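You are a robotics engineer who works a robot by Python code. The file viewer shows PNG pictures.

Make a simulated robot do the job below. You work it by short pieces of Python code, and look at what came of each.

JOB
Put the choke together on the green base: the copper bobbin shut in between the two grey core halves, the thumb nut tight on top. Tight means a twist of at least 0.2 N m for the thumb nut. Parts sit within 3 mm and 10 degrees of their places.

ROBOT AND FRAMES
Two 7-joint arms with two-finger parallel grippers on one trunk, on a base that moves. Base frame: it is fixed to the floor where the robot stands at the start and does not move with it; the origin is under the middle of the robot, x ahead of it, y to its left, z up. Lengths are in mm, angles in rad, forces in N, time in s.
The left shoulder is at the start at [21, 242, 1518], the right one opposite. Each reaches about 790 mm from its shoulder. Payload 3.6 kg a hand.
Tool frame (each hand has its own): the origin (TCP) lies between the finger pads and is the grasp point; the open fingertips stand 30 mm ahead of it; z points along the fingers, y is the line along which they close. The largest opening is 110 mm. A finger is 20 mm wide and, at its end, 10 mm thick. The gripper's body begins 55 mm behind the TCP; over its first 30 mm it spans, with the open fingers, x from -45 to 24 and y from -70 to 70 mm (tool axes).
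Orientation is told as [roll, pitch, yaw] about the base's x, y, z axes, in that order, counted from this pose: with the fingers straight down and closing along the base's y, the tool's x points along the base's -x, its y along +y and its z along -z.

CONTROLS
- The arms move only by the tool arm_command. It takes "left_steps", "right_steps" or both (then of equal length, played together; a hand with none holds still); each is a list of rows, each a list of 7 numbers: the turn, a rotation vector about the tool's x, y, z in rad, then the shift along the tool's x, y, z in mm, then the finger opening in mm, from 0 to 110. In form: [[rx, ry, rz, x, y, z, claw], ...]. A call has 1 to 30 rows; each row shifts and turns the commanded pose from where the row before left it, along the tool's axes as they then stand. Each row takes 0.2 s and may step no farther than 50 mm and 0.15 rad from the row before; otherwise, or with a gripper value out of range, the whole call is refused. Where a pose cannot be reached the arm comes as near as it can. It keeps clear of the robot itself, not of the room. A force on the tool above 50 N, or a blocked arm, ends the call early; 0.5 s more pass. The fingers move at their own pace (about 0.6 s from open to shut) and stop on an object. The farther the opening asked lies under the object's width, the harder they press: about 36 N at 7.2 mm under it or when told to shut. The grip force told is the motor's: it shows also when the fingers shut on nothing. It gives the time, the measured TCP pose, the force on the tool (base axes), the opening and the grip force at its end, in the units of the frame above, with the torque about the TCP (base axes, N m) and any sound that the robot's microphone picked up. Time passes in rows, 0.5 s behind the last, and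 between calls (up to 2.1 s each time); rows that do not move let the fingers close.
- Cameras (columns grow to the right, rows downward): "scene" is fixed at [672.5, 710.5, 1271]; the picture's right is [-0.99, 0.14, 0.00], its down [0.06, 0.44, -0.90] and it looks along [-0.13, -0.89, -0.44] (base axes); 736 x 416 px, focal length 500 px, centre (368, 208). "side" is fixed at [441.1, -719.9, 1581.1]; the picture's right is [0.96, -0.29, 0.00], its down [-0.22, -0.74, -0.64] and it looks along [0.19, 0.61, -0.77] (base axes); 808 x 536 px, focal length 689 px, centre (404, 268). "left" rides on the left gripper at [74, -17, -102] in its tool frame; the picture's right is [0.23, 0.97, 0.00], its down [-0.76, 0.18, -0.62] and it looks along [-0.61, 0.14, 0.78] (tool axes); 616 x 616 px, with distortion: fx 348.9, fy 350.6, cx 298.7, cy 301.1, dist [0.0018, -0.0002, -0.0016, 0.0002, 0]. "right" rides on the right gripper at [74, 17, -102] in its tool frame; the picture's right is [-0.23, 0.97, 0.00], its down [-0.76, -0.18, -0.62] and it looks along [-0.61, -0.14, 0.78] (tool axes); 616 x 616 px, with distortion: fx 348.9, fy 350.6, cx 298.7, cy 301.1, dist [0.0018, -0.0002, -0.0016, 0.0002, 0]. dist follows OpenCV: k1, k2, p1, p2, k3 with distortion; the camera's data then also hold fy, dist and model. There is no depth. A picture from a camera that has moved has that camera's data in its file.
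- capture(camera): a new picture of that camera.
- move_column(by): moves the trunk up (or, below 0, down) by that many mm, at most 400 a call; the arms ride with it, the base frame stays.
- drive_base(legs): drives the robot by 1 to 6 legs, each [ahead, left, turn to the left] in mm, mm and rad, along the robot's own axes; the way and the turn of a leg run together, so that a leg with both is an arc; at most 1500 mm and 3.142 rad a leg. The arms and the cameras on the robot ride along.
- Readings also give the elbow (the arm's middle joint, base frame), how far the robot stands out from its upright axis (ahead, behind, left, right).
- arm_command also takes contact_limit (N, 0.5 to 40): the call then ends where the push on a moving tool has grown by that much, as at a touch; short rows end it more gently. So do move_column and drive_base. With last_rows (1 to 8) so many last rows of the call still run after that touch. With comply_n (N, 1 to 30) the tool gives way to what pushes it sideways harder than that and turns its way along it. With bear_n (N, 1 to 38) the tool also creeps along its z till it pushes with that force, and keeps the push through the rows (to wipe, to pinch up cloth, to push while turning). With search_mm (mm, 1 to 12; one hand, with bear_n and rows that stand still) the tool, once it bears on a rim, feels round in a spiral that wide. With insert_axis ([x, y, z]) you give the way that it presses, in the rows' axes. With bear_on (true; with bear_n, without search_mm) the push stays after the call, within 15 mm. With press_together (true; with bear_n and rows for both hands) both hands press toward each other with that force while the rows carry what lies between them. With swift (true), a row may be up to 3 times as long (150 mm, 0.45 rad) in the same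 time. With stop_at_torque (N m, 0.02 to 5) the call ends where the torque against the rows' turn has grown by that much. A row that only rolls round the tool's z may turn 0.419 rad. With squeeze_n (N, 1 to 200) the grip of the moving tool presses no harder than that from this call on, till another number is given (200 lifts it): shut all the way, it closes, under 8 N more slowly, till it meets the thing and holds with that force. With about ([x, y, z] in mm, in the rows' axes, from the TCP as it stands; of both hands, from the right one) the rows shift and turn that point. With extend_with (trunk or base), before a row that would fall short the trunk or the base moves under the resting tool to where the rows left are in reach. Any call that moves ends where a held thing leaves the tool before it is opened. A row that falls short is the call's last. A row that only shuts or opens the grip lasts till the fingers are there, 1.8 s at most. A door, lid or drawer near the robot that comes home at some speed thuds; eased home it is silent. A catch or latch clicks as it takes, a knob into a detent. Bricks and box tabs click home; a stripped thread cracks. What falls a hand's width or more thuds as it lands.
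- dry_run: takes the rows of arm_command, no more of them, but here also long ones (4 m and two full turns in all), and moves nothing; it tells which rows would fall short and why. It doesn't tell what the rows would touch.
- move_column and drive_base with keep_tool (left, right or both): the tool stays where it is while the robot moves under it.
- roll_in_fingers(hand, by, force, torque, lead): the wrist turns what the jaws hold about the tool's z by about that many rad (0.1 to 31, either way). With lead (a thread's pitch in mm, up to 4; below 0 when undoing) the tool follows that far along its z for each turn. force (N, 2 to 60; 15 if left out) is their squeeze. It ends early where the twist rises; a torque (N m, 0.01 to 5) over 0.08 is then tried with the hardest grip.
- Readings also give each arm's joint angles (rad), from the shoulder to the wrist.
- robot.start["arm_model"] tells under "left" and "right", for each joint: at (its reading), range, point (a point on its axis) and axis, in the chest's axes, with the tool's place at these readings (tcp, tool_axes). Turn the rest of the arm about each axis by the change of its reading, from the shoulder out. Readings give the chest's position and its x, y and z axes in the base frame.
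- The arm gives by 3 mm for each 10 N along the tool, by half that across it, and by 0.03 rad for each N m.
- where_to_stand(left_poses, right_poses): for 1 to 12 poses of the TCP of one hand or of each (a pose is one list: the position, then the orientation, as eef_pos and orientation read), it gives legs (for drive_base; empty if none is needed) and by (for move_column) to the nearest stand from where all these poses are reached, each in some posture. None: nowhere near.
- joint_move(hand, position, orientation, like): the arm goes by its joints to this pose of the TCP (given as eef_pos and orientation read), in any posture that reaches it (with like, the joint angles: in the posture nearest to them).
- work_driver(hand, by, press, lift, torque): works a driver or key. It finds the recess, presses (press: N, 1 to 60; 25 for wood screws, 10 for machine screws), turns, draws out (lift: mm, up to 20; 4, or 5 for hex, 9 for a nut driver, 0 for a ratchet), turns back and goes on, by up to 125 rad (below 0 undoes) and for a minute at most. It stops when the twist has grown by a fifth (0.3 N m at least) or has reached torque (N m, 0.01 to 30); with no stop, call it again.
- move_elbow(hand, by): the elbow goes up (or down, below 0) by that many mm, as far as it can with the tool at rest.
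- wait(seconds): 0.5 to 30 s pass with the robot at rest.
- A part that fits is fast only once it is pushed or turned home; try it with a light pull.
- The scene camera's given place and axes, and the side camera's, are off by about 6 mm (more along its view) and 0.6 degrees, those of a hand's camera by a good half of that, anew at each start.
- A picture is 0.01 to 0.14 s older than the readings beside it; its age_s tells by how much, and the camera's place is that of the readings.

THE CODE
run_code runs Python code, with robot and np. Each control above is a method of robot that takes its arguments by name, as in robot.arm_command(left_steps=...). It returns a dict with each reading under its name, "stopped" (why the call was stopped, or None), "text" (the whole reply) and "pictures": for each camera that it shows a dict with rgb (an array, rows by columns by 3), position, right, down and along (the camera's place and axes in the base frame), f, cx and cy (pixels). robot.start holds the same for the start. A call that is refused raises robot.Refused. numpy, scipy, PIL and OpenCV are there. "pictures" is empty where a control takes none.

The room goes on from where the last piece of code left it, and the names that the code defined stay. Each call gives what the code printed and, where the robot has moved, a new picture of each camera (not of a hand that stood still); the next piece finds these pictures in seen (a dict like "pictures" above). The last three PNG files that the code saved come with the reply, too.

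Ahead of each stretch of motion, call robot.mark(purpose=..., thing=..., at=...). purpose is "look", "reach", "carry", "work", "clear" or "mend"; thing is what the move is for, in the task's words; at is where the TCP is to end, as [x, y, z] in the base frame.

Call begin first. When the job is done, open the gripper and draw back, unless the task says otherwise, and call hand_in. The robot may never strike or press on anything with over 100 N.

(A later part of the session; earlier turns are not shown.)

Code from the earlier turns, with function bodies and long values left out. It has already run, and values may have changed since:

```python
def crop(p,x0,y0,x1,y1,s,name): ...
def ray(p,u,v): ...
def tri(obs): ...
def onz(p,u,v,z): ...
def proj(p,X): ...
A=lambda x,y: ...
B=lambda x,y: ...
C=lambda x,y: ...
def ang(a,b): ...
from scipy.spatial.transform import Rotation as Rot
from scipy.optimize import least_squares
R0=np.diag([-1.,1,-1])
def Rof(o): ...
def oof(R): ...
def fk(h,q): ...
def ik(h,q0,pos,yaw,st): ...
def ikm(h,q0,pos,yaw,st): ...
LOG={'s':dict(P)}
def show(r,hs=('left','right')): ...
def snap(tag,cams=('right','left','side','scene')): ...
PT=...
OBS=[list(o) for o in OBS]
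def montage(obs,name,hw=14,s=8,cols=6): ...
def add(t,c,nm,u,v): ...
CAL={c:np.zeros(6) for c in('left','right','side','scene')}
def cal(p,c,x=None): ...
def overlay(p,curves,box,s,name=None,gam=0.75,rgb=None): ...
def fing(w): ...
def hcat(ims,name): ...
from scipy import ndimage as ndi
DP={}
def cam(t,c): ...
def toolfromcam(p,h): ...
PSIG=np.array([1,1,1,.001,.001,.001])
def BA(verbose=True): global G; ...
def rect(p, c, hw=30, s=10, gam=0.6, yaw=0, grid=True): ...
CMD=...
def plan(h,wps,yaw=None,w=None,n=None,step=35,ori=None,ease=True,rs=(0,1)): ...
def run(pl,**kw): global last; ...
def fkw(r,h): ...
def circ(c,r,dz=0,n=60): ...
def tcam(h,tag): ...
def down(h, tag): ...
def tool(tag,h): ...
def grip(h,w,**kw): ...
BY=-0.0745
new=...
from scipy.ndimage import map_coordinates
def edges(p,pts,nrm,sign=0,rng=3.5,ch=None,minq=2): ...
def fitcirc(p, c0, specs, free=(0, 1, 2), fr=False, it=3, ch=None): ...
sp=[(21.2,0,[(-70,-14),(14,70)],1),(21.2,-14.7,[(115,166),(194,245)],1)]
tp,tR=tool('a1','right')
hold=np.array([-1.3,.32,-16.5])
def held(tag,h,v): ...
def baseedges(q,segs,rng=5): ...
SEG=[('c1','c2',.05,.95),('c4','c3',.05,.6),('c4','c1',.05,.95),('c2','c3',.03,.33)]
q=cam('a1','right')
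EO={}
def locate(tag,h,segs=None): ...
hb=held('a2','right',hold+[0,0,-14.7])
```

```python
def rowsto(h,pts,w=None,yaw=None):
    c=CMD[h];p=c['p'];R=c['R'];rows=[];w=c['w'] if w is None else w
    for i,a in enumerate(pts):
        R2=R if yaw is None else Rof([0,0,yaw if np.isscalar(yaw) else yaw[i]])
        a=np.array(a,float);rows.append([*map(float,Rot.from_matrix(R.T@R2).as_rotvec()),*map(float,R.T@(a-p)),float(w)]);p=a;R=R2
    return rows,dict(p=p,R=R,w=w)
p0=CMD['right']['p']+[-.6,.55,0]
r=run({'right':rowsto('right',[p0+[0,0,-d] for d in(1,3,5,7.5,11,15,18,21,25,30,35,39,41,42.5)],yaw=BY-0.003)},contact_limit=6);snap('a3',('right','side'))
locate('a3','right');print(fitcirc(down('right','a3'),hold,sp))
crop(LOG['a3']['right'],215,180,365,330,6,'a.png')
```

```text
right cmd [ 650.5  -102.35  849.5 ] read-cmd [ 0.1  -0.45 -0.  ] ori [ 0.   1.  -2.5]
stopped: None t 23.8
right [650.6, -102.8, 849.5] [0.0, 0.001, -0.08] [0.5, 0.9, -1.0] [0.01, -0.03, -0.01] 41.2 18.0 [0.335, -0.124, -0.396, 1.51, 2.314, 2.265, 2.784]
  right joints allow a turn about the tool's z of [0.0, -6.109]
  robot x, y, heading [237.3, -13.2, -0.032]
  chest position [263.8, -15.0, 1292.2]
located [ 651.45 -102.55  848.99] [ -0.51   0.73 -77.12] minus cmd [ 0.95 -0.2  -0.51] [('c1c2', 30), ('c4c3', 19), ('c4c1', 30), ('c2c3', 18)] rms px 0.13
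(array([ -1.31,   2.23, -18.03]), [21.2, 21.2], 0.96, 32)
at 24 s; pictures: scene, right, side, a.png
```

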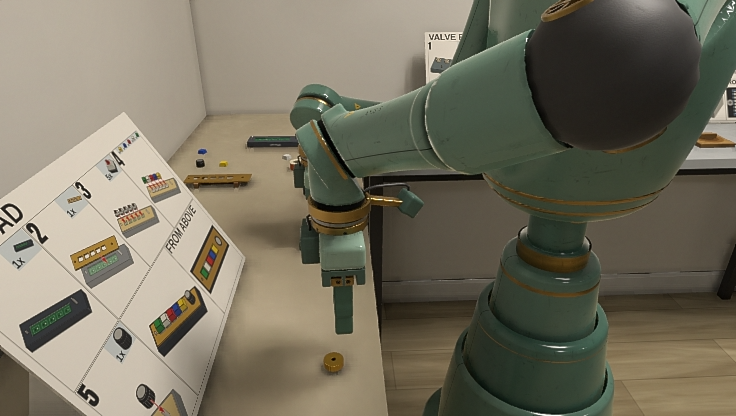

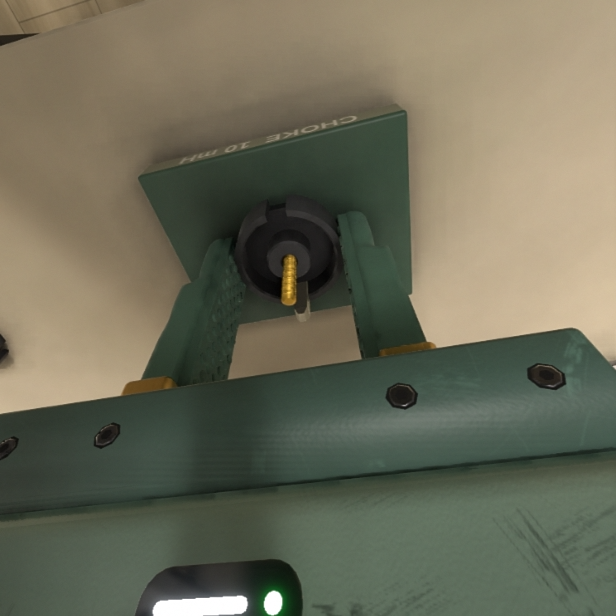

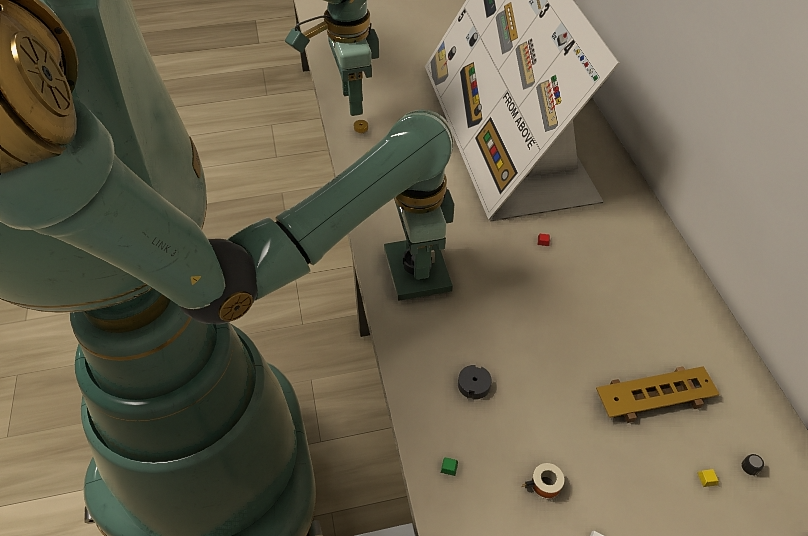

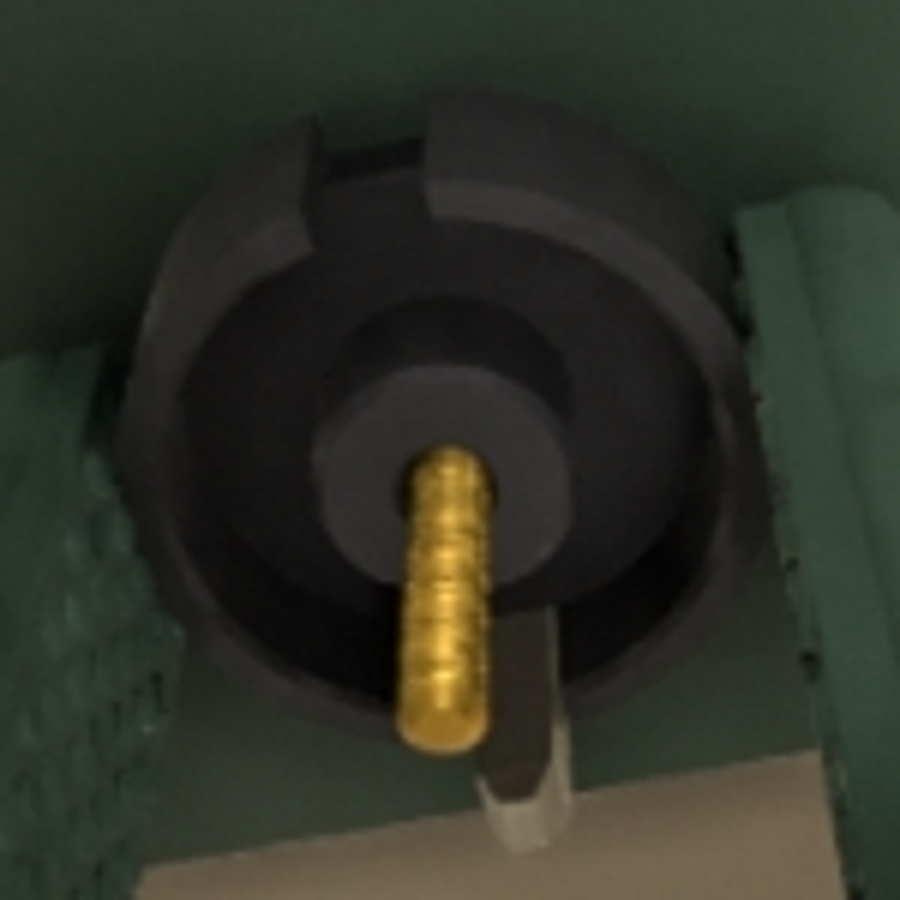

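```python
p0=CMD['right']['p']
r=run({'right':rowsto('right',[p0+[0,0,-d] for d in(1,1.7)])},contact_limit=6);snap('a4',('right',))
locate('a4','right')
b=PT['bob']
hcat([rect(cam(t,c),[b[0]-8,b[1],814],hw=32,s=7) for t,c in(('d','right'),('c1','right'),('s','side'))],'a.png')
```

```text
right cmd [ 650.5  -102.35  847.8 ] read-cmd [ 0.5  -0.45  1.5 ] ori [ 2.  -1.  -4.5]
stopped: None t 24.3
right [651.0, -102.8, 849.3] [0.002, -0.001, -0.082] [0.7, -1.6, 3.6] [0.03, 0.02, 0.02] 41.2 18.1 [0.333, -0.127, -0.393, 1.51, 2.314, 2.26, 2.784]
  right joints allow a turn about the tool's z of [0.0, -6.109]
  robot x, y, heading [237.3, -13.2, -0.032]
  chest position [263.6, -14.9, 1292.3]
located [ 651.83 -102.45  848.95] [  1.    -1.38 -77.46] minus cmd [ 1.33 -0.1   1.15] [('c1c2', 30), ('c4c3', 19), ('c4c1', 30), ('c2c3', 18)] rms px 0.13
at 24 s; pictures: scene, side, a.png
```

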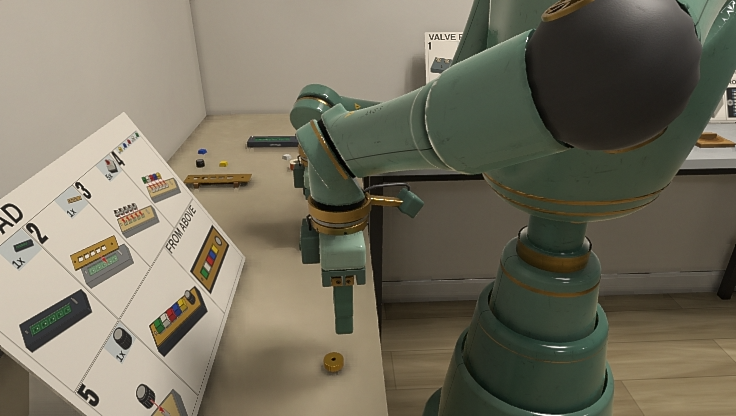

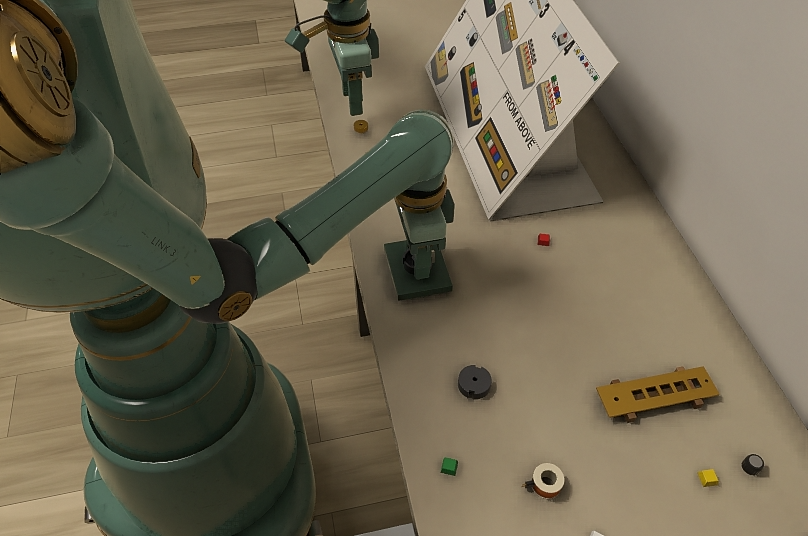

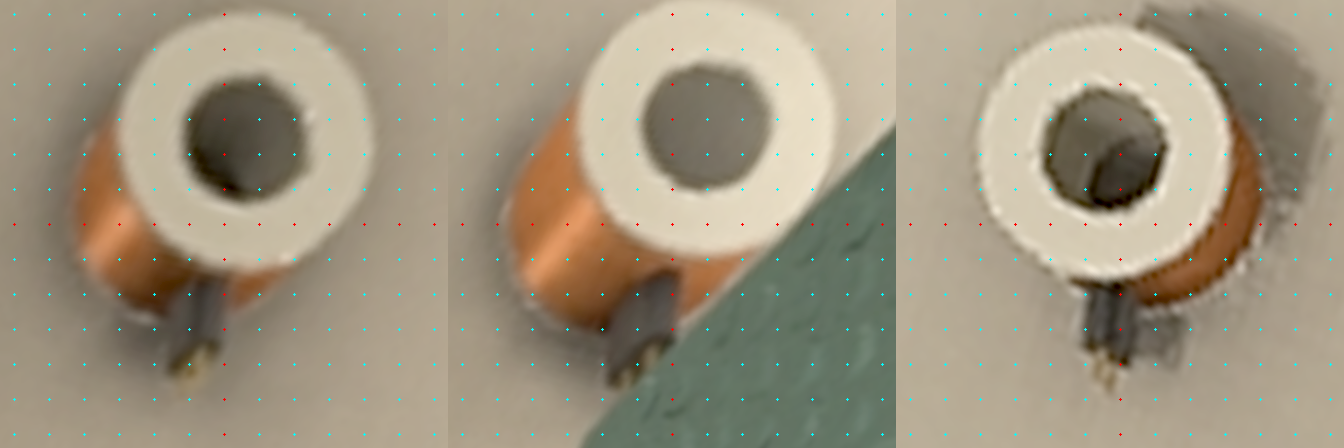

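```python
def chain(h,*fs):
    keep=CMD[h];rows=[]
    for f in fs:
        a,c=f();rows+=a;CMD[h]=c
    CMD[h]=keep;return rows,c
p0=CMD['right']['p']
robot.mark(purpose='clear',thing='lower grey core half',at=[650.5,-102.4,893])
r=run({'right':chain('right',lambda:rowsto('right',[p0],w=56),lambda:plan('right',[p0+[0,0,46]],n=3))})
snap('a5',('right',))
robot.mark(purpose='reach',thing='copper bobbin',at=[696,-454.4,844])
r=run({'right':plan('right',[[660,-170,900],[693,-449,872]],-0.13,56,n=11)});snap('b1',('right','side'))
q=cam('b1','right')
c=fitcirc(q,PT['bob'],[(17.7,0,[(100,260)],-1),(8.9,0,[(0,360)],1)],free=(0,1),fr=True,ch=(0,0,1));print(c)
hcat([rect(q,c[0],yaw=-.13,hw=40,s=8),overlay(LOG['a5']['right'],[],(200,160,380,320),4)],'a.png')
```

```text
right cmd [ 650.5  -102.35  893.8 ] read-cmd [ 2.6  -0.75 -0.4 ] ori [ 2.   1.  -4.5]
stopped: None t 26.2
right [653.1, -103.1, 893.4] [0.002, 0.001, -0.082] [0.1, -0.6, 1.5] [0.0, -0.02, 0.0] 56.2 0.1 [0.38, -0.099, -0.433, 1.62, 2.183, 2.527, 2.644]
  right joints allow a turn about the tool's z of [0.175, -6.109]
  robot x, y, heading [237.3, -13.2, -0.032]
  chest position [264.4, -15.3, 1293.6]
right cmd [ 693. -449.  872.] read-cmd [-0.3 -1.6 -2.6] ori [1. 2. 1.]
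stopped: None t 28.9
right [692.7, -450.6, 869.4] [0.001, 0.002, -0.129] [-0.5, -0.9, 0.1] [-0.01, 0.01, -0.02] 56.2 0.0 [0.497, 0.257, 0.26, 1.29, 2.473, 2.218, 2.131]
  right joints allow a turn about the tool's z of [1.222, -5.411]
  robot x, y, heading [237.3, -13.2, -0.032]
  chest position [264.5, -15.4, 1293.4]
(array([ 696.77, -452.97,  820.72]), [17.77, 8.93], 0.17, 174)
at 29 s; pictures: scene, right, side, a.png
```

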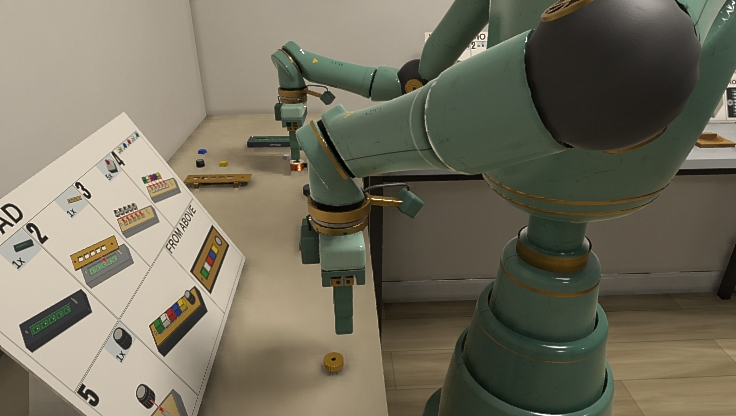

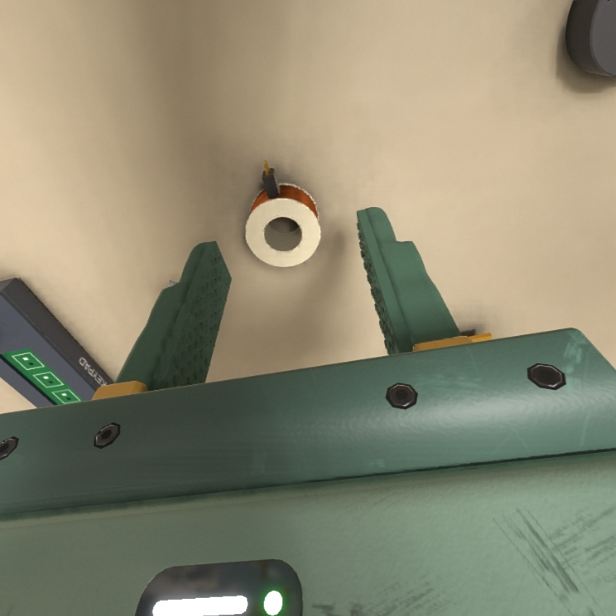

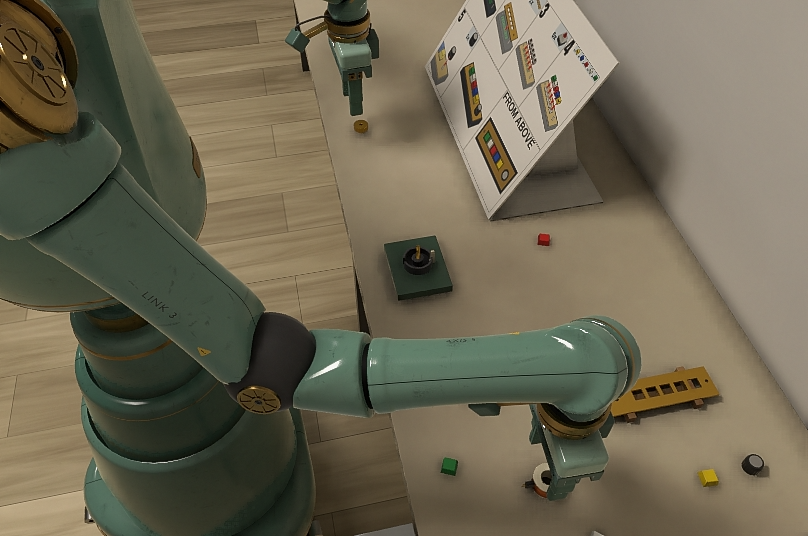

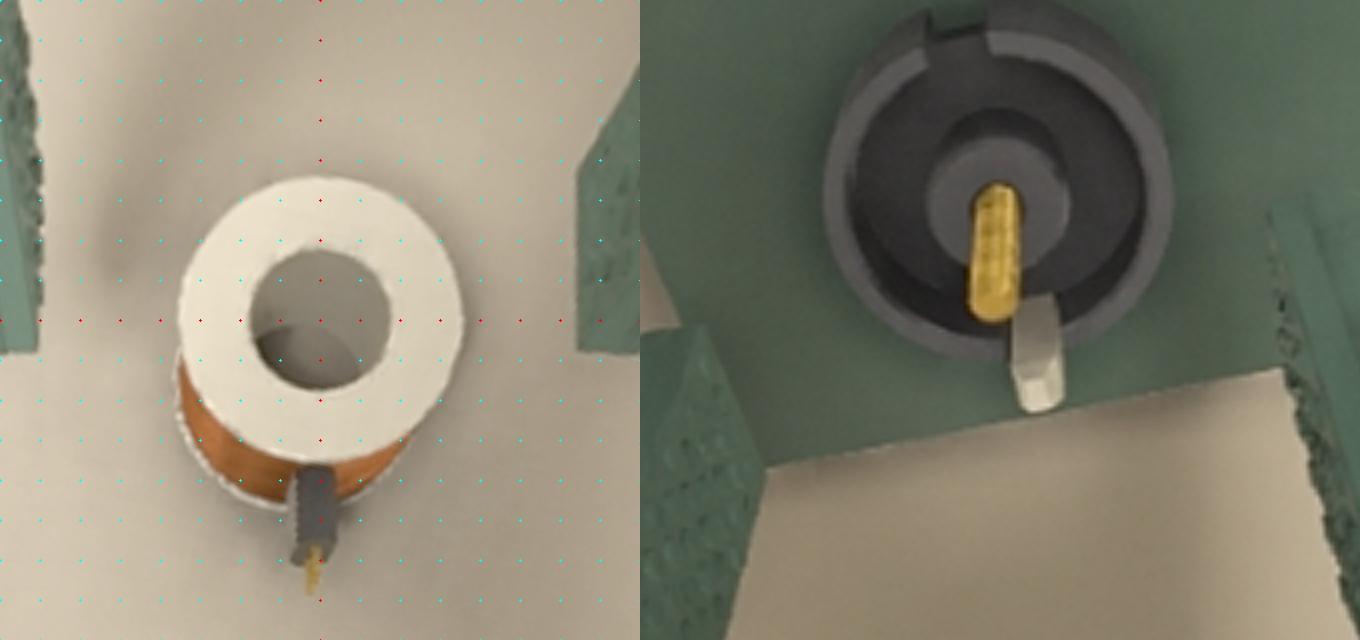

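```python
tp,tR=tool('b1','right');rel=R0@tR.T@(c[0]-tp);print(tp,rel)
spb=[(17.7,0,[(0,360)],-1),(8.9,0,[(0,360)],1)]
cb=fitcirc(down('right','b1'),rel,spb,ch=(0,0,1));print(cb)
d=tR@R0@((cb[0]+rel)/2-[0,0,-22.8]);print(d)
p0=CMD['right']['p']
r=run({'right':plan('right',[p0+d*[.9,.9,.45],p0+d],-0.13,56,n=4)});snap('b2',('right','side'))
cb=fitcirc(down('right','b2'),[0,0,-22.8],spb,ch=(0,0,1));print(cb)
p=down('right','b2');hcat([rect(p,cb[0],hw=40,s=8),overlay(p,[circ(cb[0],17.7),circ(cb[0],17.7,-19.7)],(225,160,365,320),4)],'a.png')
```

```text
[ 694.41 -448.34  869.28] [  3.07  -4.35 -48.55]
(array([  2.8 ,  -4.29, -48.02]), [17.7, 8.9], 0.2, 240)
[  2.3   -4.62 -25.5 ]
right cmd [ 695.3  -453.62  846.5 ] read-cmd [ 0.3  -0.38 -0.4 ] ori [1. 4. 1.]
stopped: None t 30.0
right [695.6, -454.0, 846.1] [0.001, 0.004, -0.129] [-0.7, -0.7, 0.6] [0.01, 0.0, -0.02] 56.2 0.0 [0.518, 0.222, 0.316, 1.192, 2.487, 2.086, 2.157]
  right joints allow a turn about the tool's z of [1.047, -5.411]
  robot x, y, heading [237.3, -13.2, -0.032]
  chest position [264.5, -15.5, 1293.4]
(array([ -0.11,  -0.71, -24.52]), [17.7, 8.9], 0.29, 240)
at 30 s; pictures: scene, right, side, a.png
```

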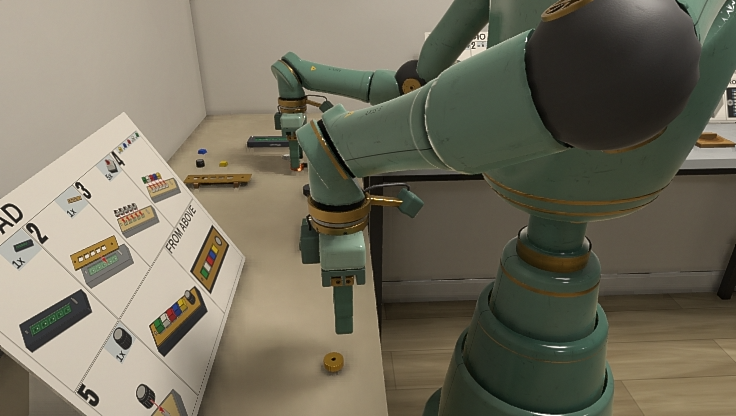

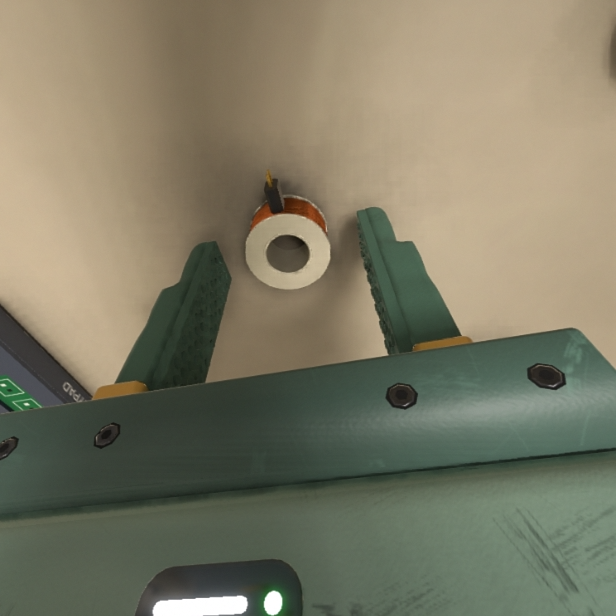

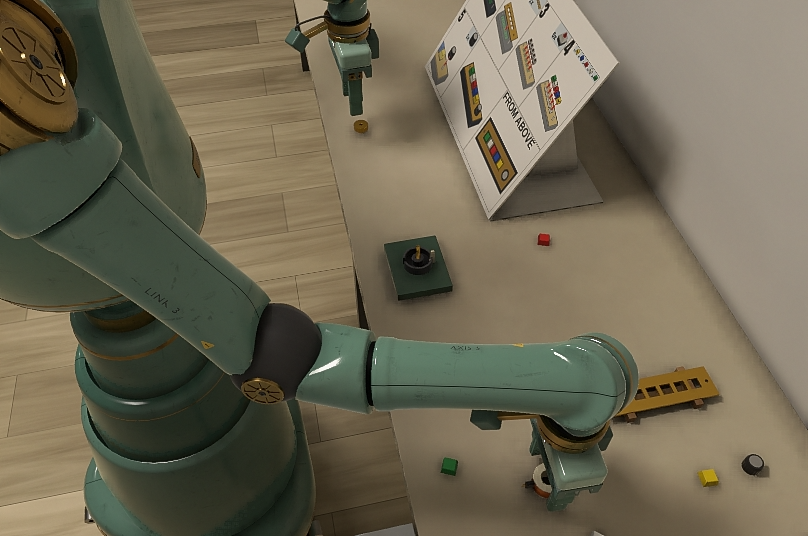

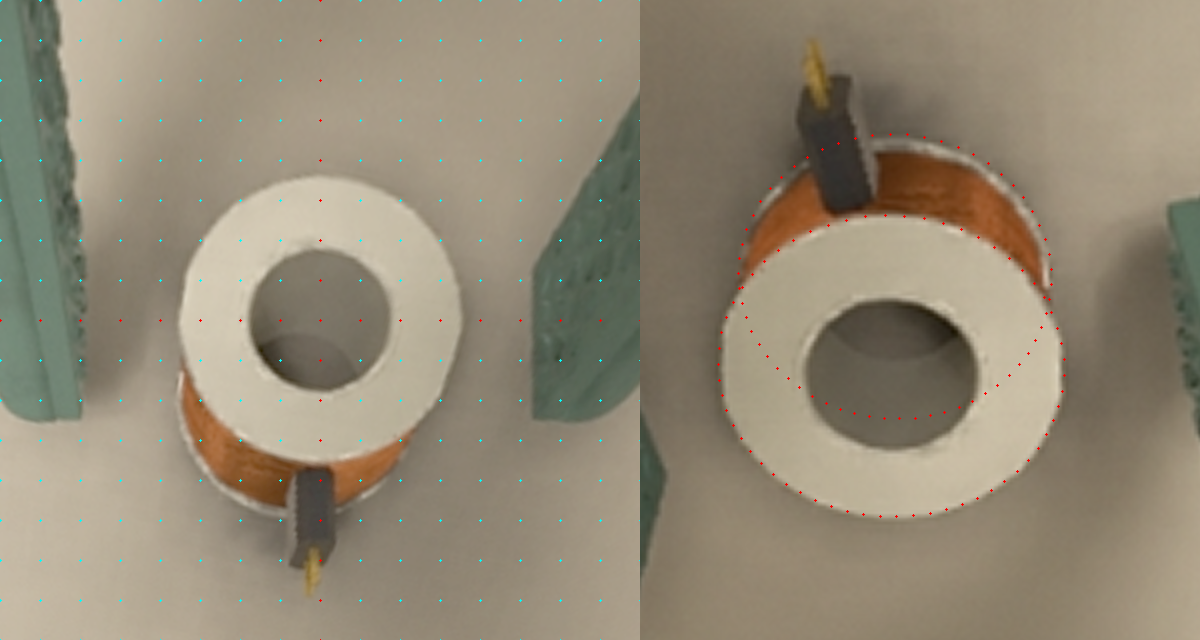

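```python
p0=CMD['right']['p']+[-.1,-.9,-2]
r=run({'right':chain('right',lambda:rowsto('right',[p0],w=44),lambda:rowsto('right',[p0],w=0))},squeeze_n=18);snap('b3',('right',))
cb=fitcirc(down('right','b3'),[0,0,-22.8],spb,ch=(0,0,1));print(cb)
p=down('right','b3');hcat([rect(p,cb[0],hw=40,s=8),overlay(p,[circ(cb[0],17.7),circ(cb[0],17.7,-19.7)],(225,160,365,320),4)],'a.png')
```

```text
right cmd [ 695.2  -454.52  844.5 ] read-cmd [-0.5  -0.78 -0.7 ] ori [2. 4. 3.]
stopped: None t 31.8
right [694.7, -455.3, 843.8] [0.002, 0.004, -0.127] [0.3, -0.6, 0.0] [0.02, 0.0, -0.02] 33.9 17.3 [0.517, 0.22, 0.323, 1.187, 2.487, 2.077, 2.155]
  right joints allow a turn about the tool's z of [1.047, -5.411]
  robot x, y, heading [237.3, -13.2, -0.032]
  chest position [264.5, -15.5, 1293.4]
(array([ -0.3 ,   0.52, -21.3 ]), [17.7, 8.9], 0.48, 233)
at 32 s; pictures: scene, right, side, a.png
```

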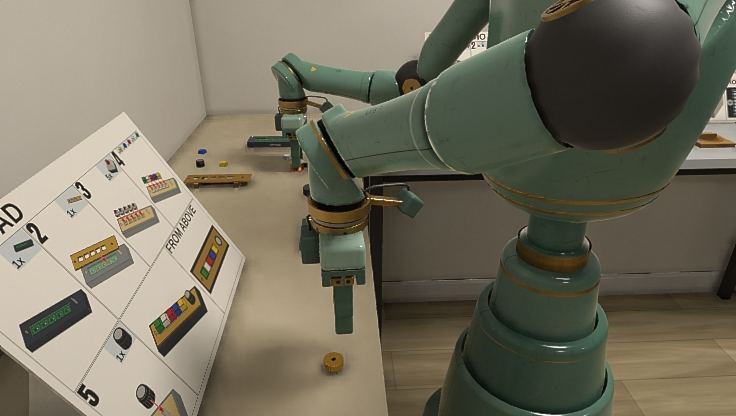

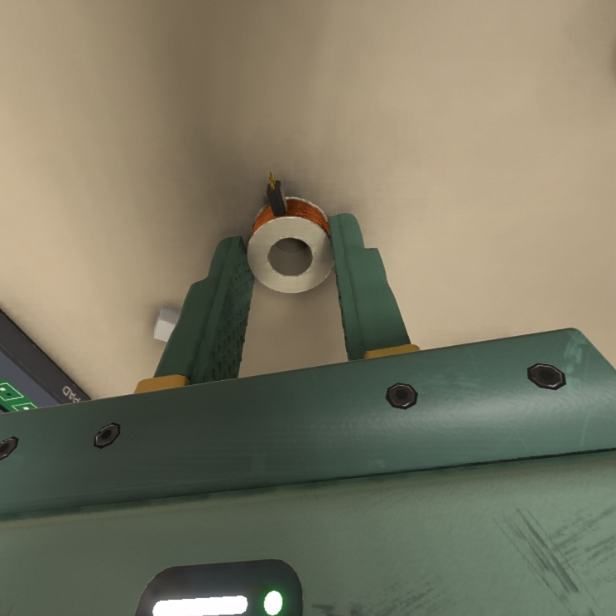

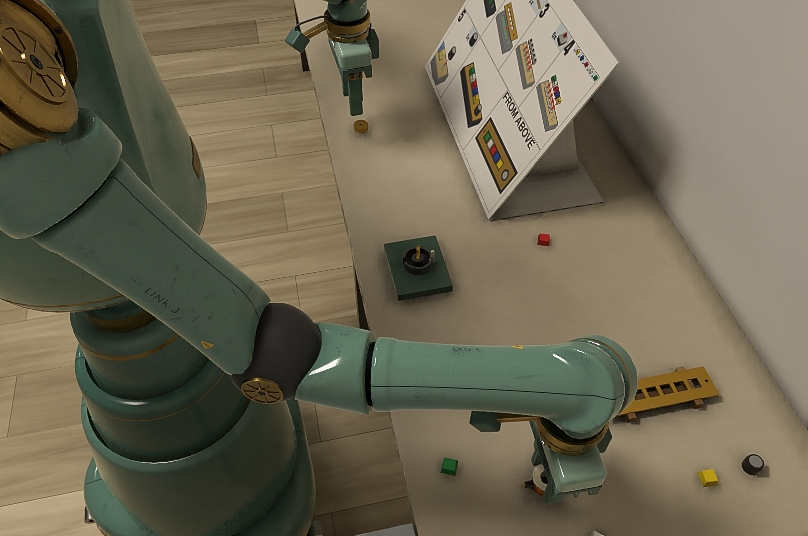

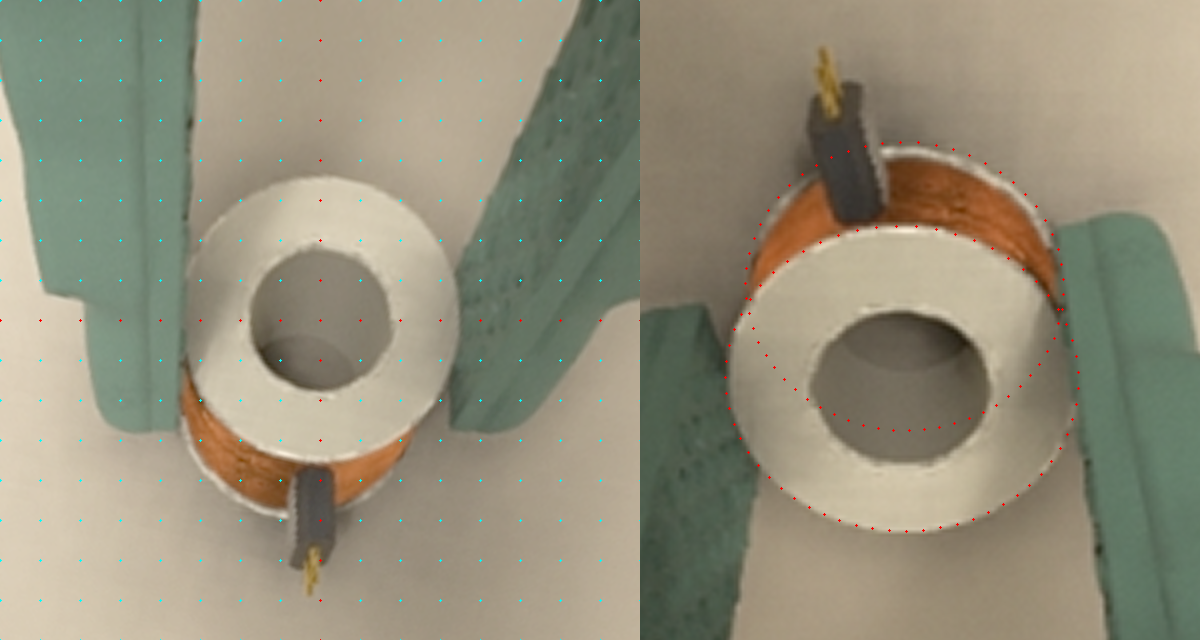

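```python
robot.mark(purpose='carry',thing='copper bobbin',at=[650,-102.5,863])
pl=chain('right',lambda:plan('right',[[694,-447,876],[672,-280,905],[651,-118,909],[649.5,-102.5,904]],BY,0,n=14),lambda:plan('right',[[649.5,-102.5,887]],n=3))
print(robot.dry_run(right_steps=pl[0])['text'])
r=run({'right':pl});snap('b4',('right','side'))
locate('b4','right')
spb2=[(17.7,0,[(-55,55),(125,170),(190,235)],-1),(8.9,0,[(0,360)],1)]
cb=fitcirc(down('right','b4'),[-.3,.5,-21.5],spb2,ch=(0,0,1));print(cb,fitcirc(down('right','b3'),[-.3,.5,-21.5],spb2,ch=(0,0,1)))
hb=held('b4','right',cb[0]+[0,0,-19.4]);print(hb,PT['studtop']-hb)
LC=np.array([*PT['studtop'][:2],832.2]);q=cam('b4','right')
hcat([rect(q,LC,yaw=BY,hw=40,s=8),overlay(q,[circ(LC,21.2),circ(hb,17.7)],(225,150,365,310),4)],'a.png')
```

```text
every row is in reach
right cmd [ 649.5 -102.5  887. ] read-cmd [ 0.1 -0.5 -0.1] ori [ 2.   2.  -3.5]
stopped: None t 35.5
right [649.6, -103.0, 886.9] [0.002, 0.002, -0.078] [0.6, 1.6, -1.1] [-0.01, 0.0, 0.01] 33.9 17.6 [0.344, -0.145, -0.379, 1.618, 2.14, 2.487, 2.609]
  right joints allow a turn about the tool's z of [0.0, -6.109]
  robot x, y, heading [237.3, -13.2, -0.032]
  chest position [264.3, -15.3, 1293.6]
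located [ 649.84 -103.23  886.77] [  2.81   0.31 -77.76] minus cmd [ 0.34 -0.73 -0.23] [('c1c2', 30), ('c4c3', 22), ('c4c1', 30), ('c2c3', 9)] rms px 0.39
(array([ -0.52,   0.6 , -20.81]), [17.7, 8.9], 0.32, 185) (array([ -0.51,   0.56, -20.93]), [17.7, 8.9], 0.28, 187)
[ 649.36 -102.48  846.56] [0.75 0.52 9.99]
at 36 s; pictures: scene, right, side, a.png
```

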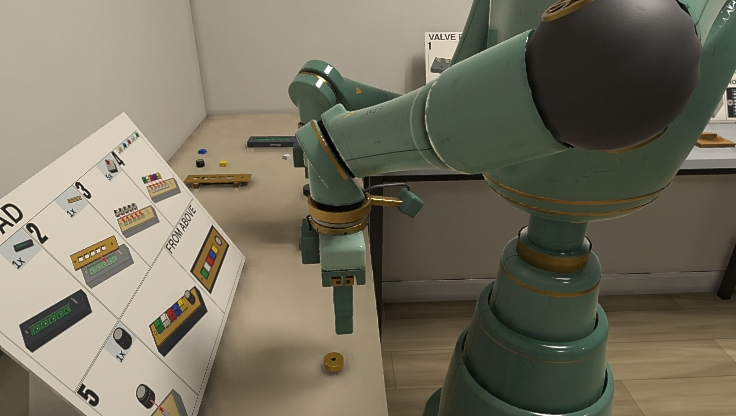

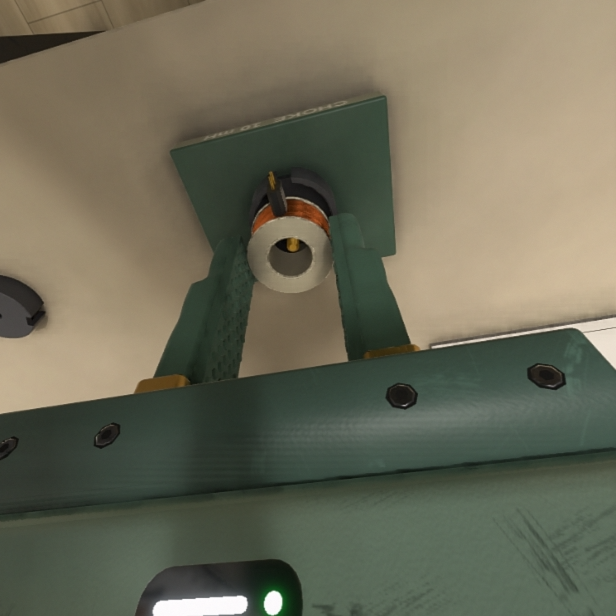

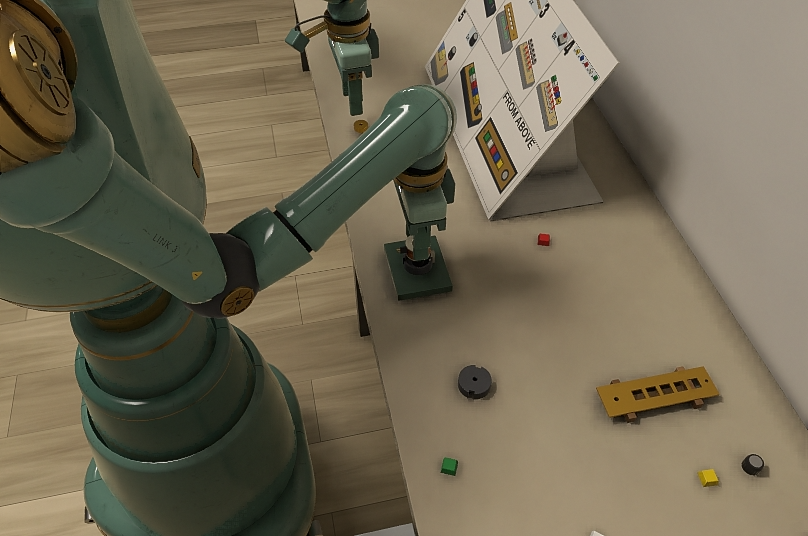

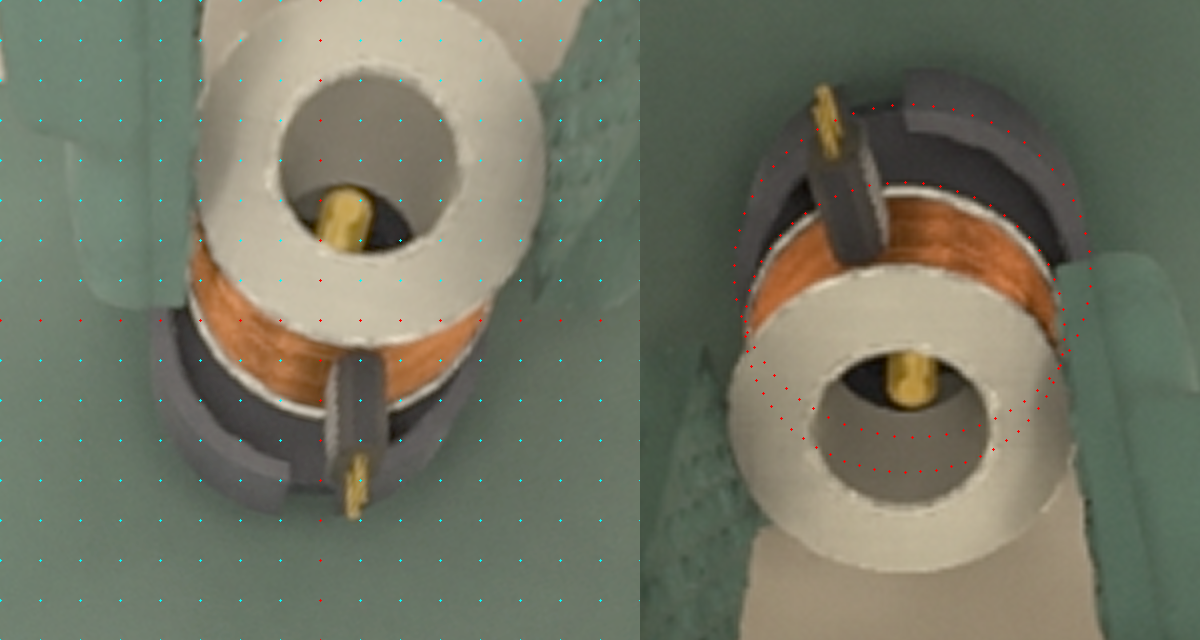

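```python
p0=CMD['right']['p']+[.45,.6,0]
r=run({'right':rowsto('right',[p0+[0,0,-d] for d in(2,5,9,12,14,16,18,20,22,23.5,24.7)],yaw=BY+0.002)},contact_limit=6);snap('b5',('right','side'))
locate('b5','right')
cb=fitcirc(down('right','b5'),[-.3,.5,-21.5],spb2,ch=(0,0,1));print(cb,held('b5','right',cb[0]))
crop(LOG['b5']['right'],215,165,365,315,6,'a.png')
```

```text
right cmd [ 649.95 -101.9   862.3 ] read-cmd [-0.55 -0.1   2.  ] ori [ 2.   0.  -5.5]
stopped: None t 37.9
right [649.4, -102.0, 864.3] [0.002, 0.0, -0.078] [0.5, 1.7, 4.7] [-0.04, 0.04, 0.0] 33.9 17.8 [0.34, -0.124, -0.401, 1.555, 2.267, 2.346, 2.735]
  right joints allow a turn about the tool's z of [0.0, -6.109]
  robot x, y, heading [237.3, -13.2, -0.032]
  chest position [264.1, -15.4, 1293.5]
located [ 650.47 -101.71  863.9 ] [  2.55   1.12 -77.01] minus cmd [0.52 0.19 1.6 ] [('c1c2', 30), ('c4c3', 22), ('c4c1', 30), ('c2c3', 15)] rms px 0.11
(array([ -0.57,   0.6 , -20.69]), [17.7, 8.9], 0.47, 185) [ 649.93 -101.01  843.22]
at 38 s; pictures: scene, right, side, a.png
```

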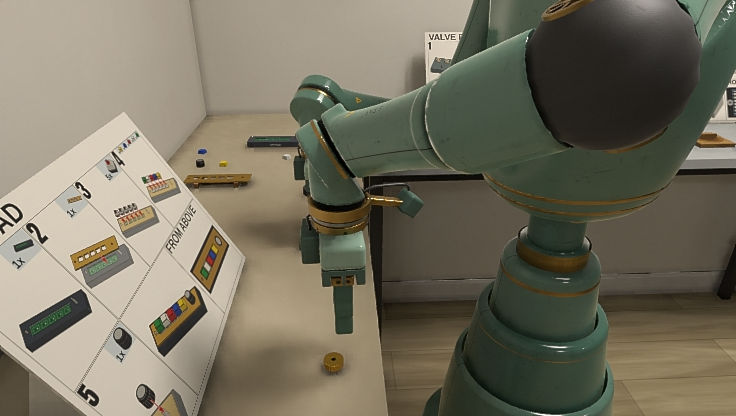

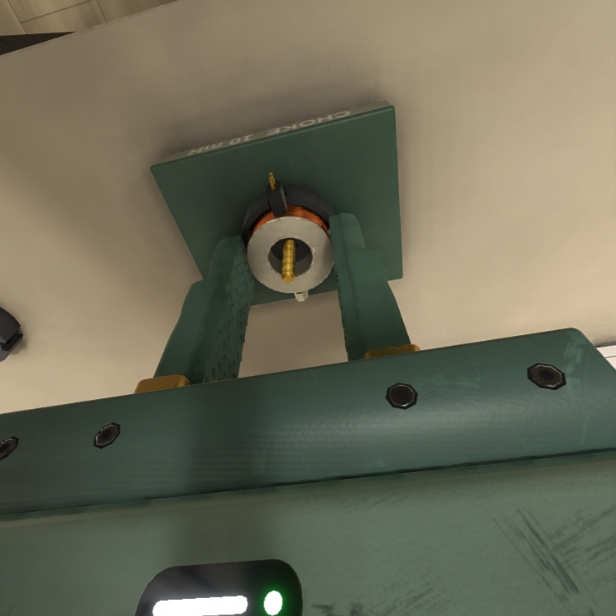

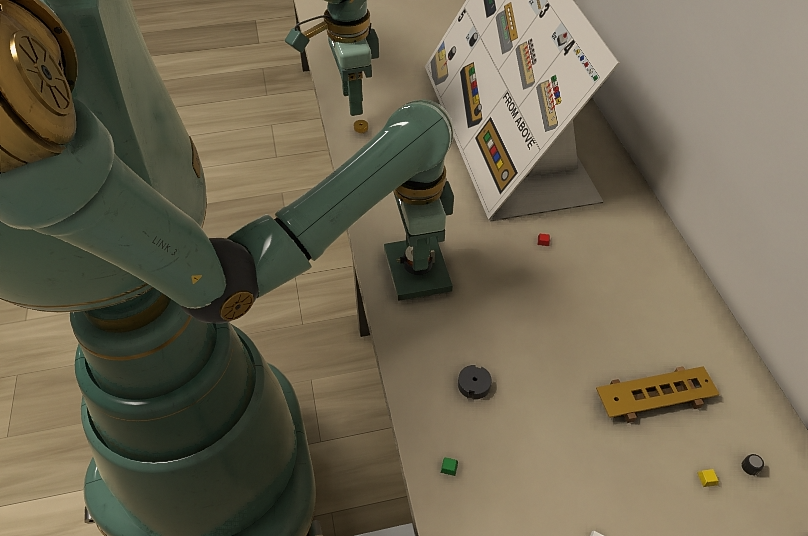

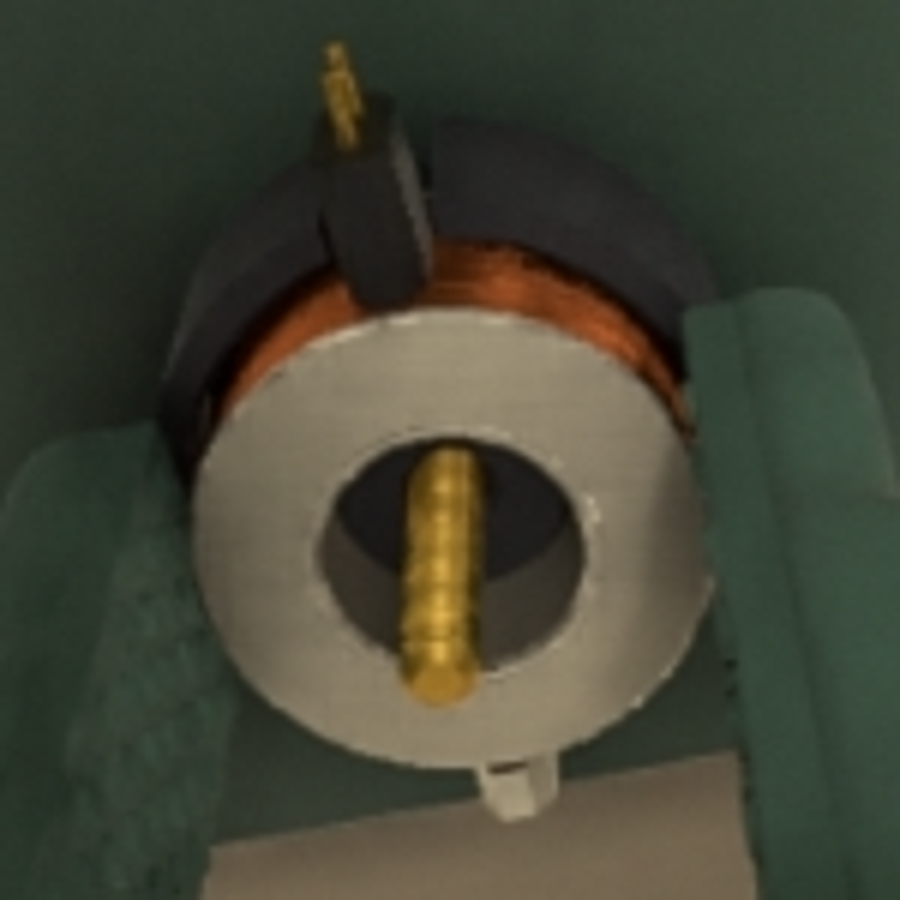

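```python
p0=CMD['right']['p']
robot.mark(purpose='clear',thing='copper bobbin',at=[650,-102,895])
r=run({'right':chain('right',lambda:rowsto('right',[p0+[0,0,0]],w=50),lambda:plan('right',[p0+[0,0,33]],w=60,n=3))})
snap('b6',('right',));locate('b6','right')
robot.mark(purpose='reach',thing='upper grey core half',at=[662.5,-305.2,834])
r=run({'right':plan('right',[[652,-160,898],[660,-301,868]],0.972,60,n=12,rs=(0.05,1))});snap('u1',('right','side'))
q=cam('b6','right');print('bobbin',fitcirc(q,[650,-102,842],spb,ch=(0,0,1)))
spu=[(21.2,0,[(-85,-14),(14,85)],1),(21.2,-14.7,[(115,166),(194,245)],1)]
tp,tR=tool('u1','right');rel=R0@tR.T@(PT['up']-tp);print(tp,rel)
cu=fitcirc(down('right','u1'),rel,spu,it=4);print(cu)
hcat([rect(down('right','u1'),cu[0]),overlay(q,[],(200,140,380,320),4)],'a.png')
```

```text
right cmd [ 649.95 -101.9   895.3 ] read-cmd [ 0.75 -0.7   0.  ] ori [ 1.   2.  -5.5]
stopped: None t 40.2
right [650.7, -102.6, 895.3] [0.001, 0.002, -0.078] [1.0, 0.2, -0.3] [-0.02, 0.0, -0.01] 60.4 0.1 [0.389, -0.075, -0.459, 1.632, 2.204, 2.545, 2.66]
  right joints allow a turn about the tool's z of [0.349, -6.109]
  robot x, y, heading [237.3, -13.2, -0.032]
  chest position [264.4, -15.3, 1293.4]
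located [ 650.67 -101.66  894.56] [ -0.94  -1.23 -76.83] minus cmd [ 0.72  0.24 -0.74] [('c1c2', 22), ('c4c3', 21), ('c4c1', 30), ('c2c3', 26)] rms px 0.2
right cmd [ 660. -301.  868.] read-cmd [ 0.6 -0.1 -1. ] ori [0. 3. 2.]
stopped: None t 43.0
right [660.6, -301.1, 867.0] [0.0, 0.003, 0.974] [-0.6, -0.6, 0.4] [0.03, 0.01, 0.02] 60.4 0.1 [0.323, 0.248, -0.152, 1.637, 2.557, 2.347, 1.435]
  right joints allow a turn about the tool's z of [1.92, -4.712]
  robot x, y, heading [237.3, -13.2, -0.032]
  chest position [264.6, -15.5, 1293.1]
bobbin (array([ 650.53, -101.2 ,  842.52]), [17.7, 8.9], 0.33, 240)
[ 661.38 -299.97  866.33] [ -3.59  -3.92 -50.08]
(array([ -3.99,  -4.81, -50.95]), [21.2, 21.2], 0.3, 79)
at 43 s; pictures: scene, right, side, a.png
```

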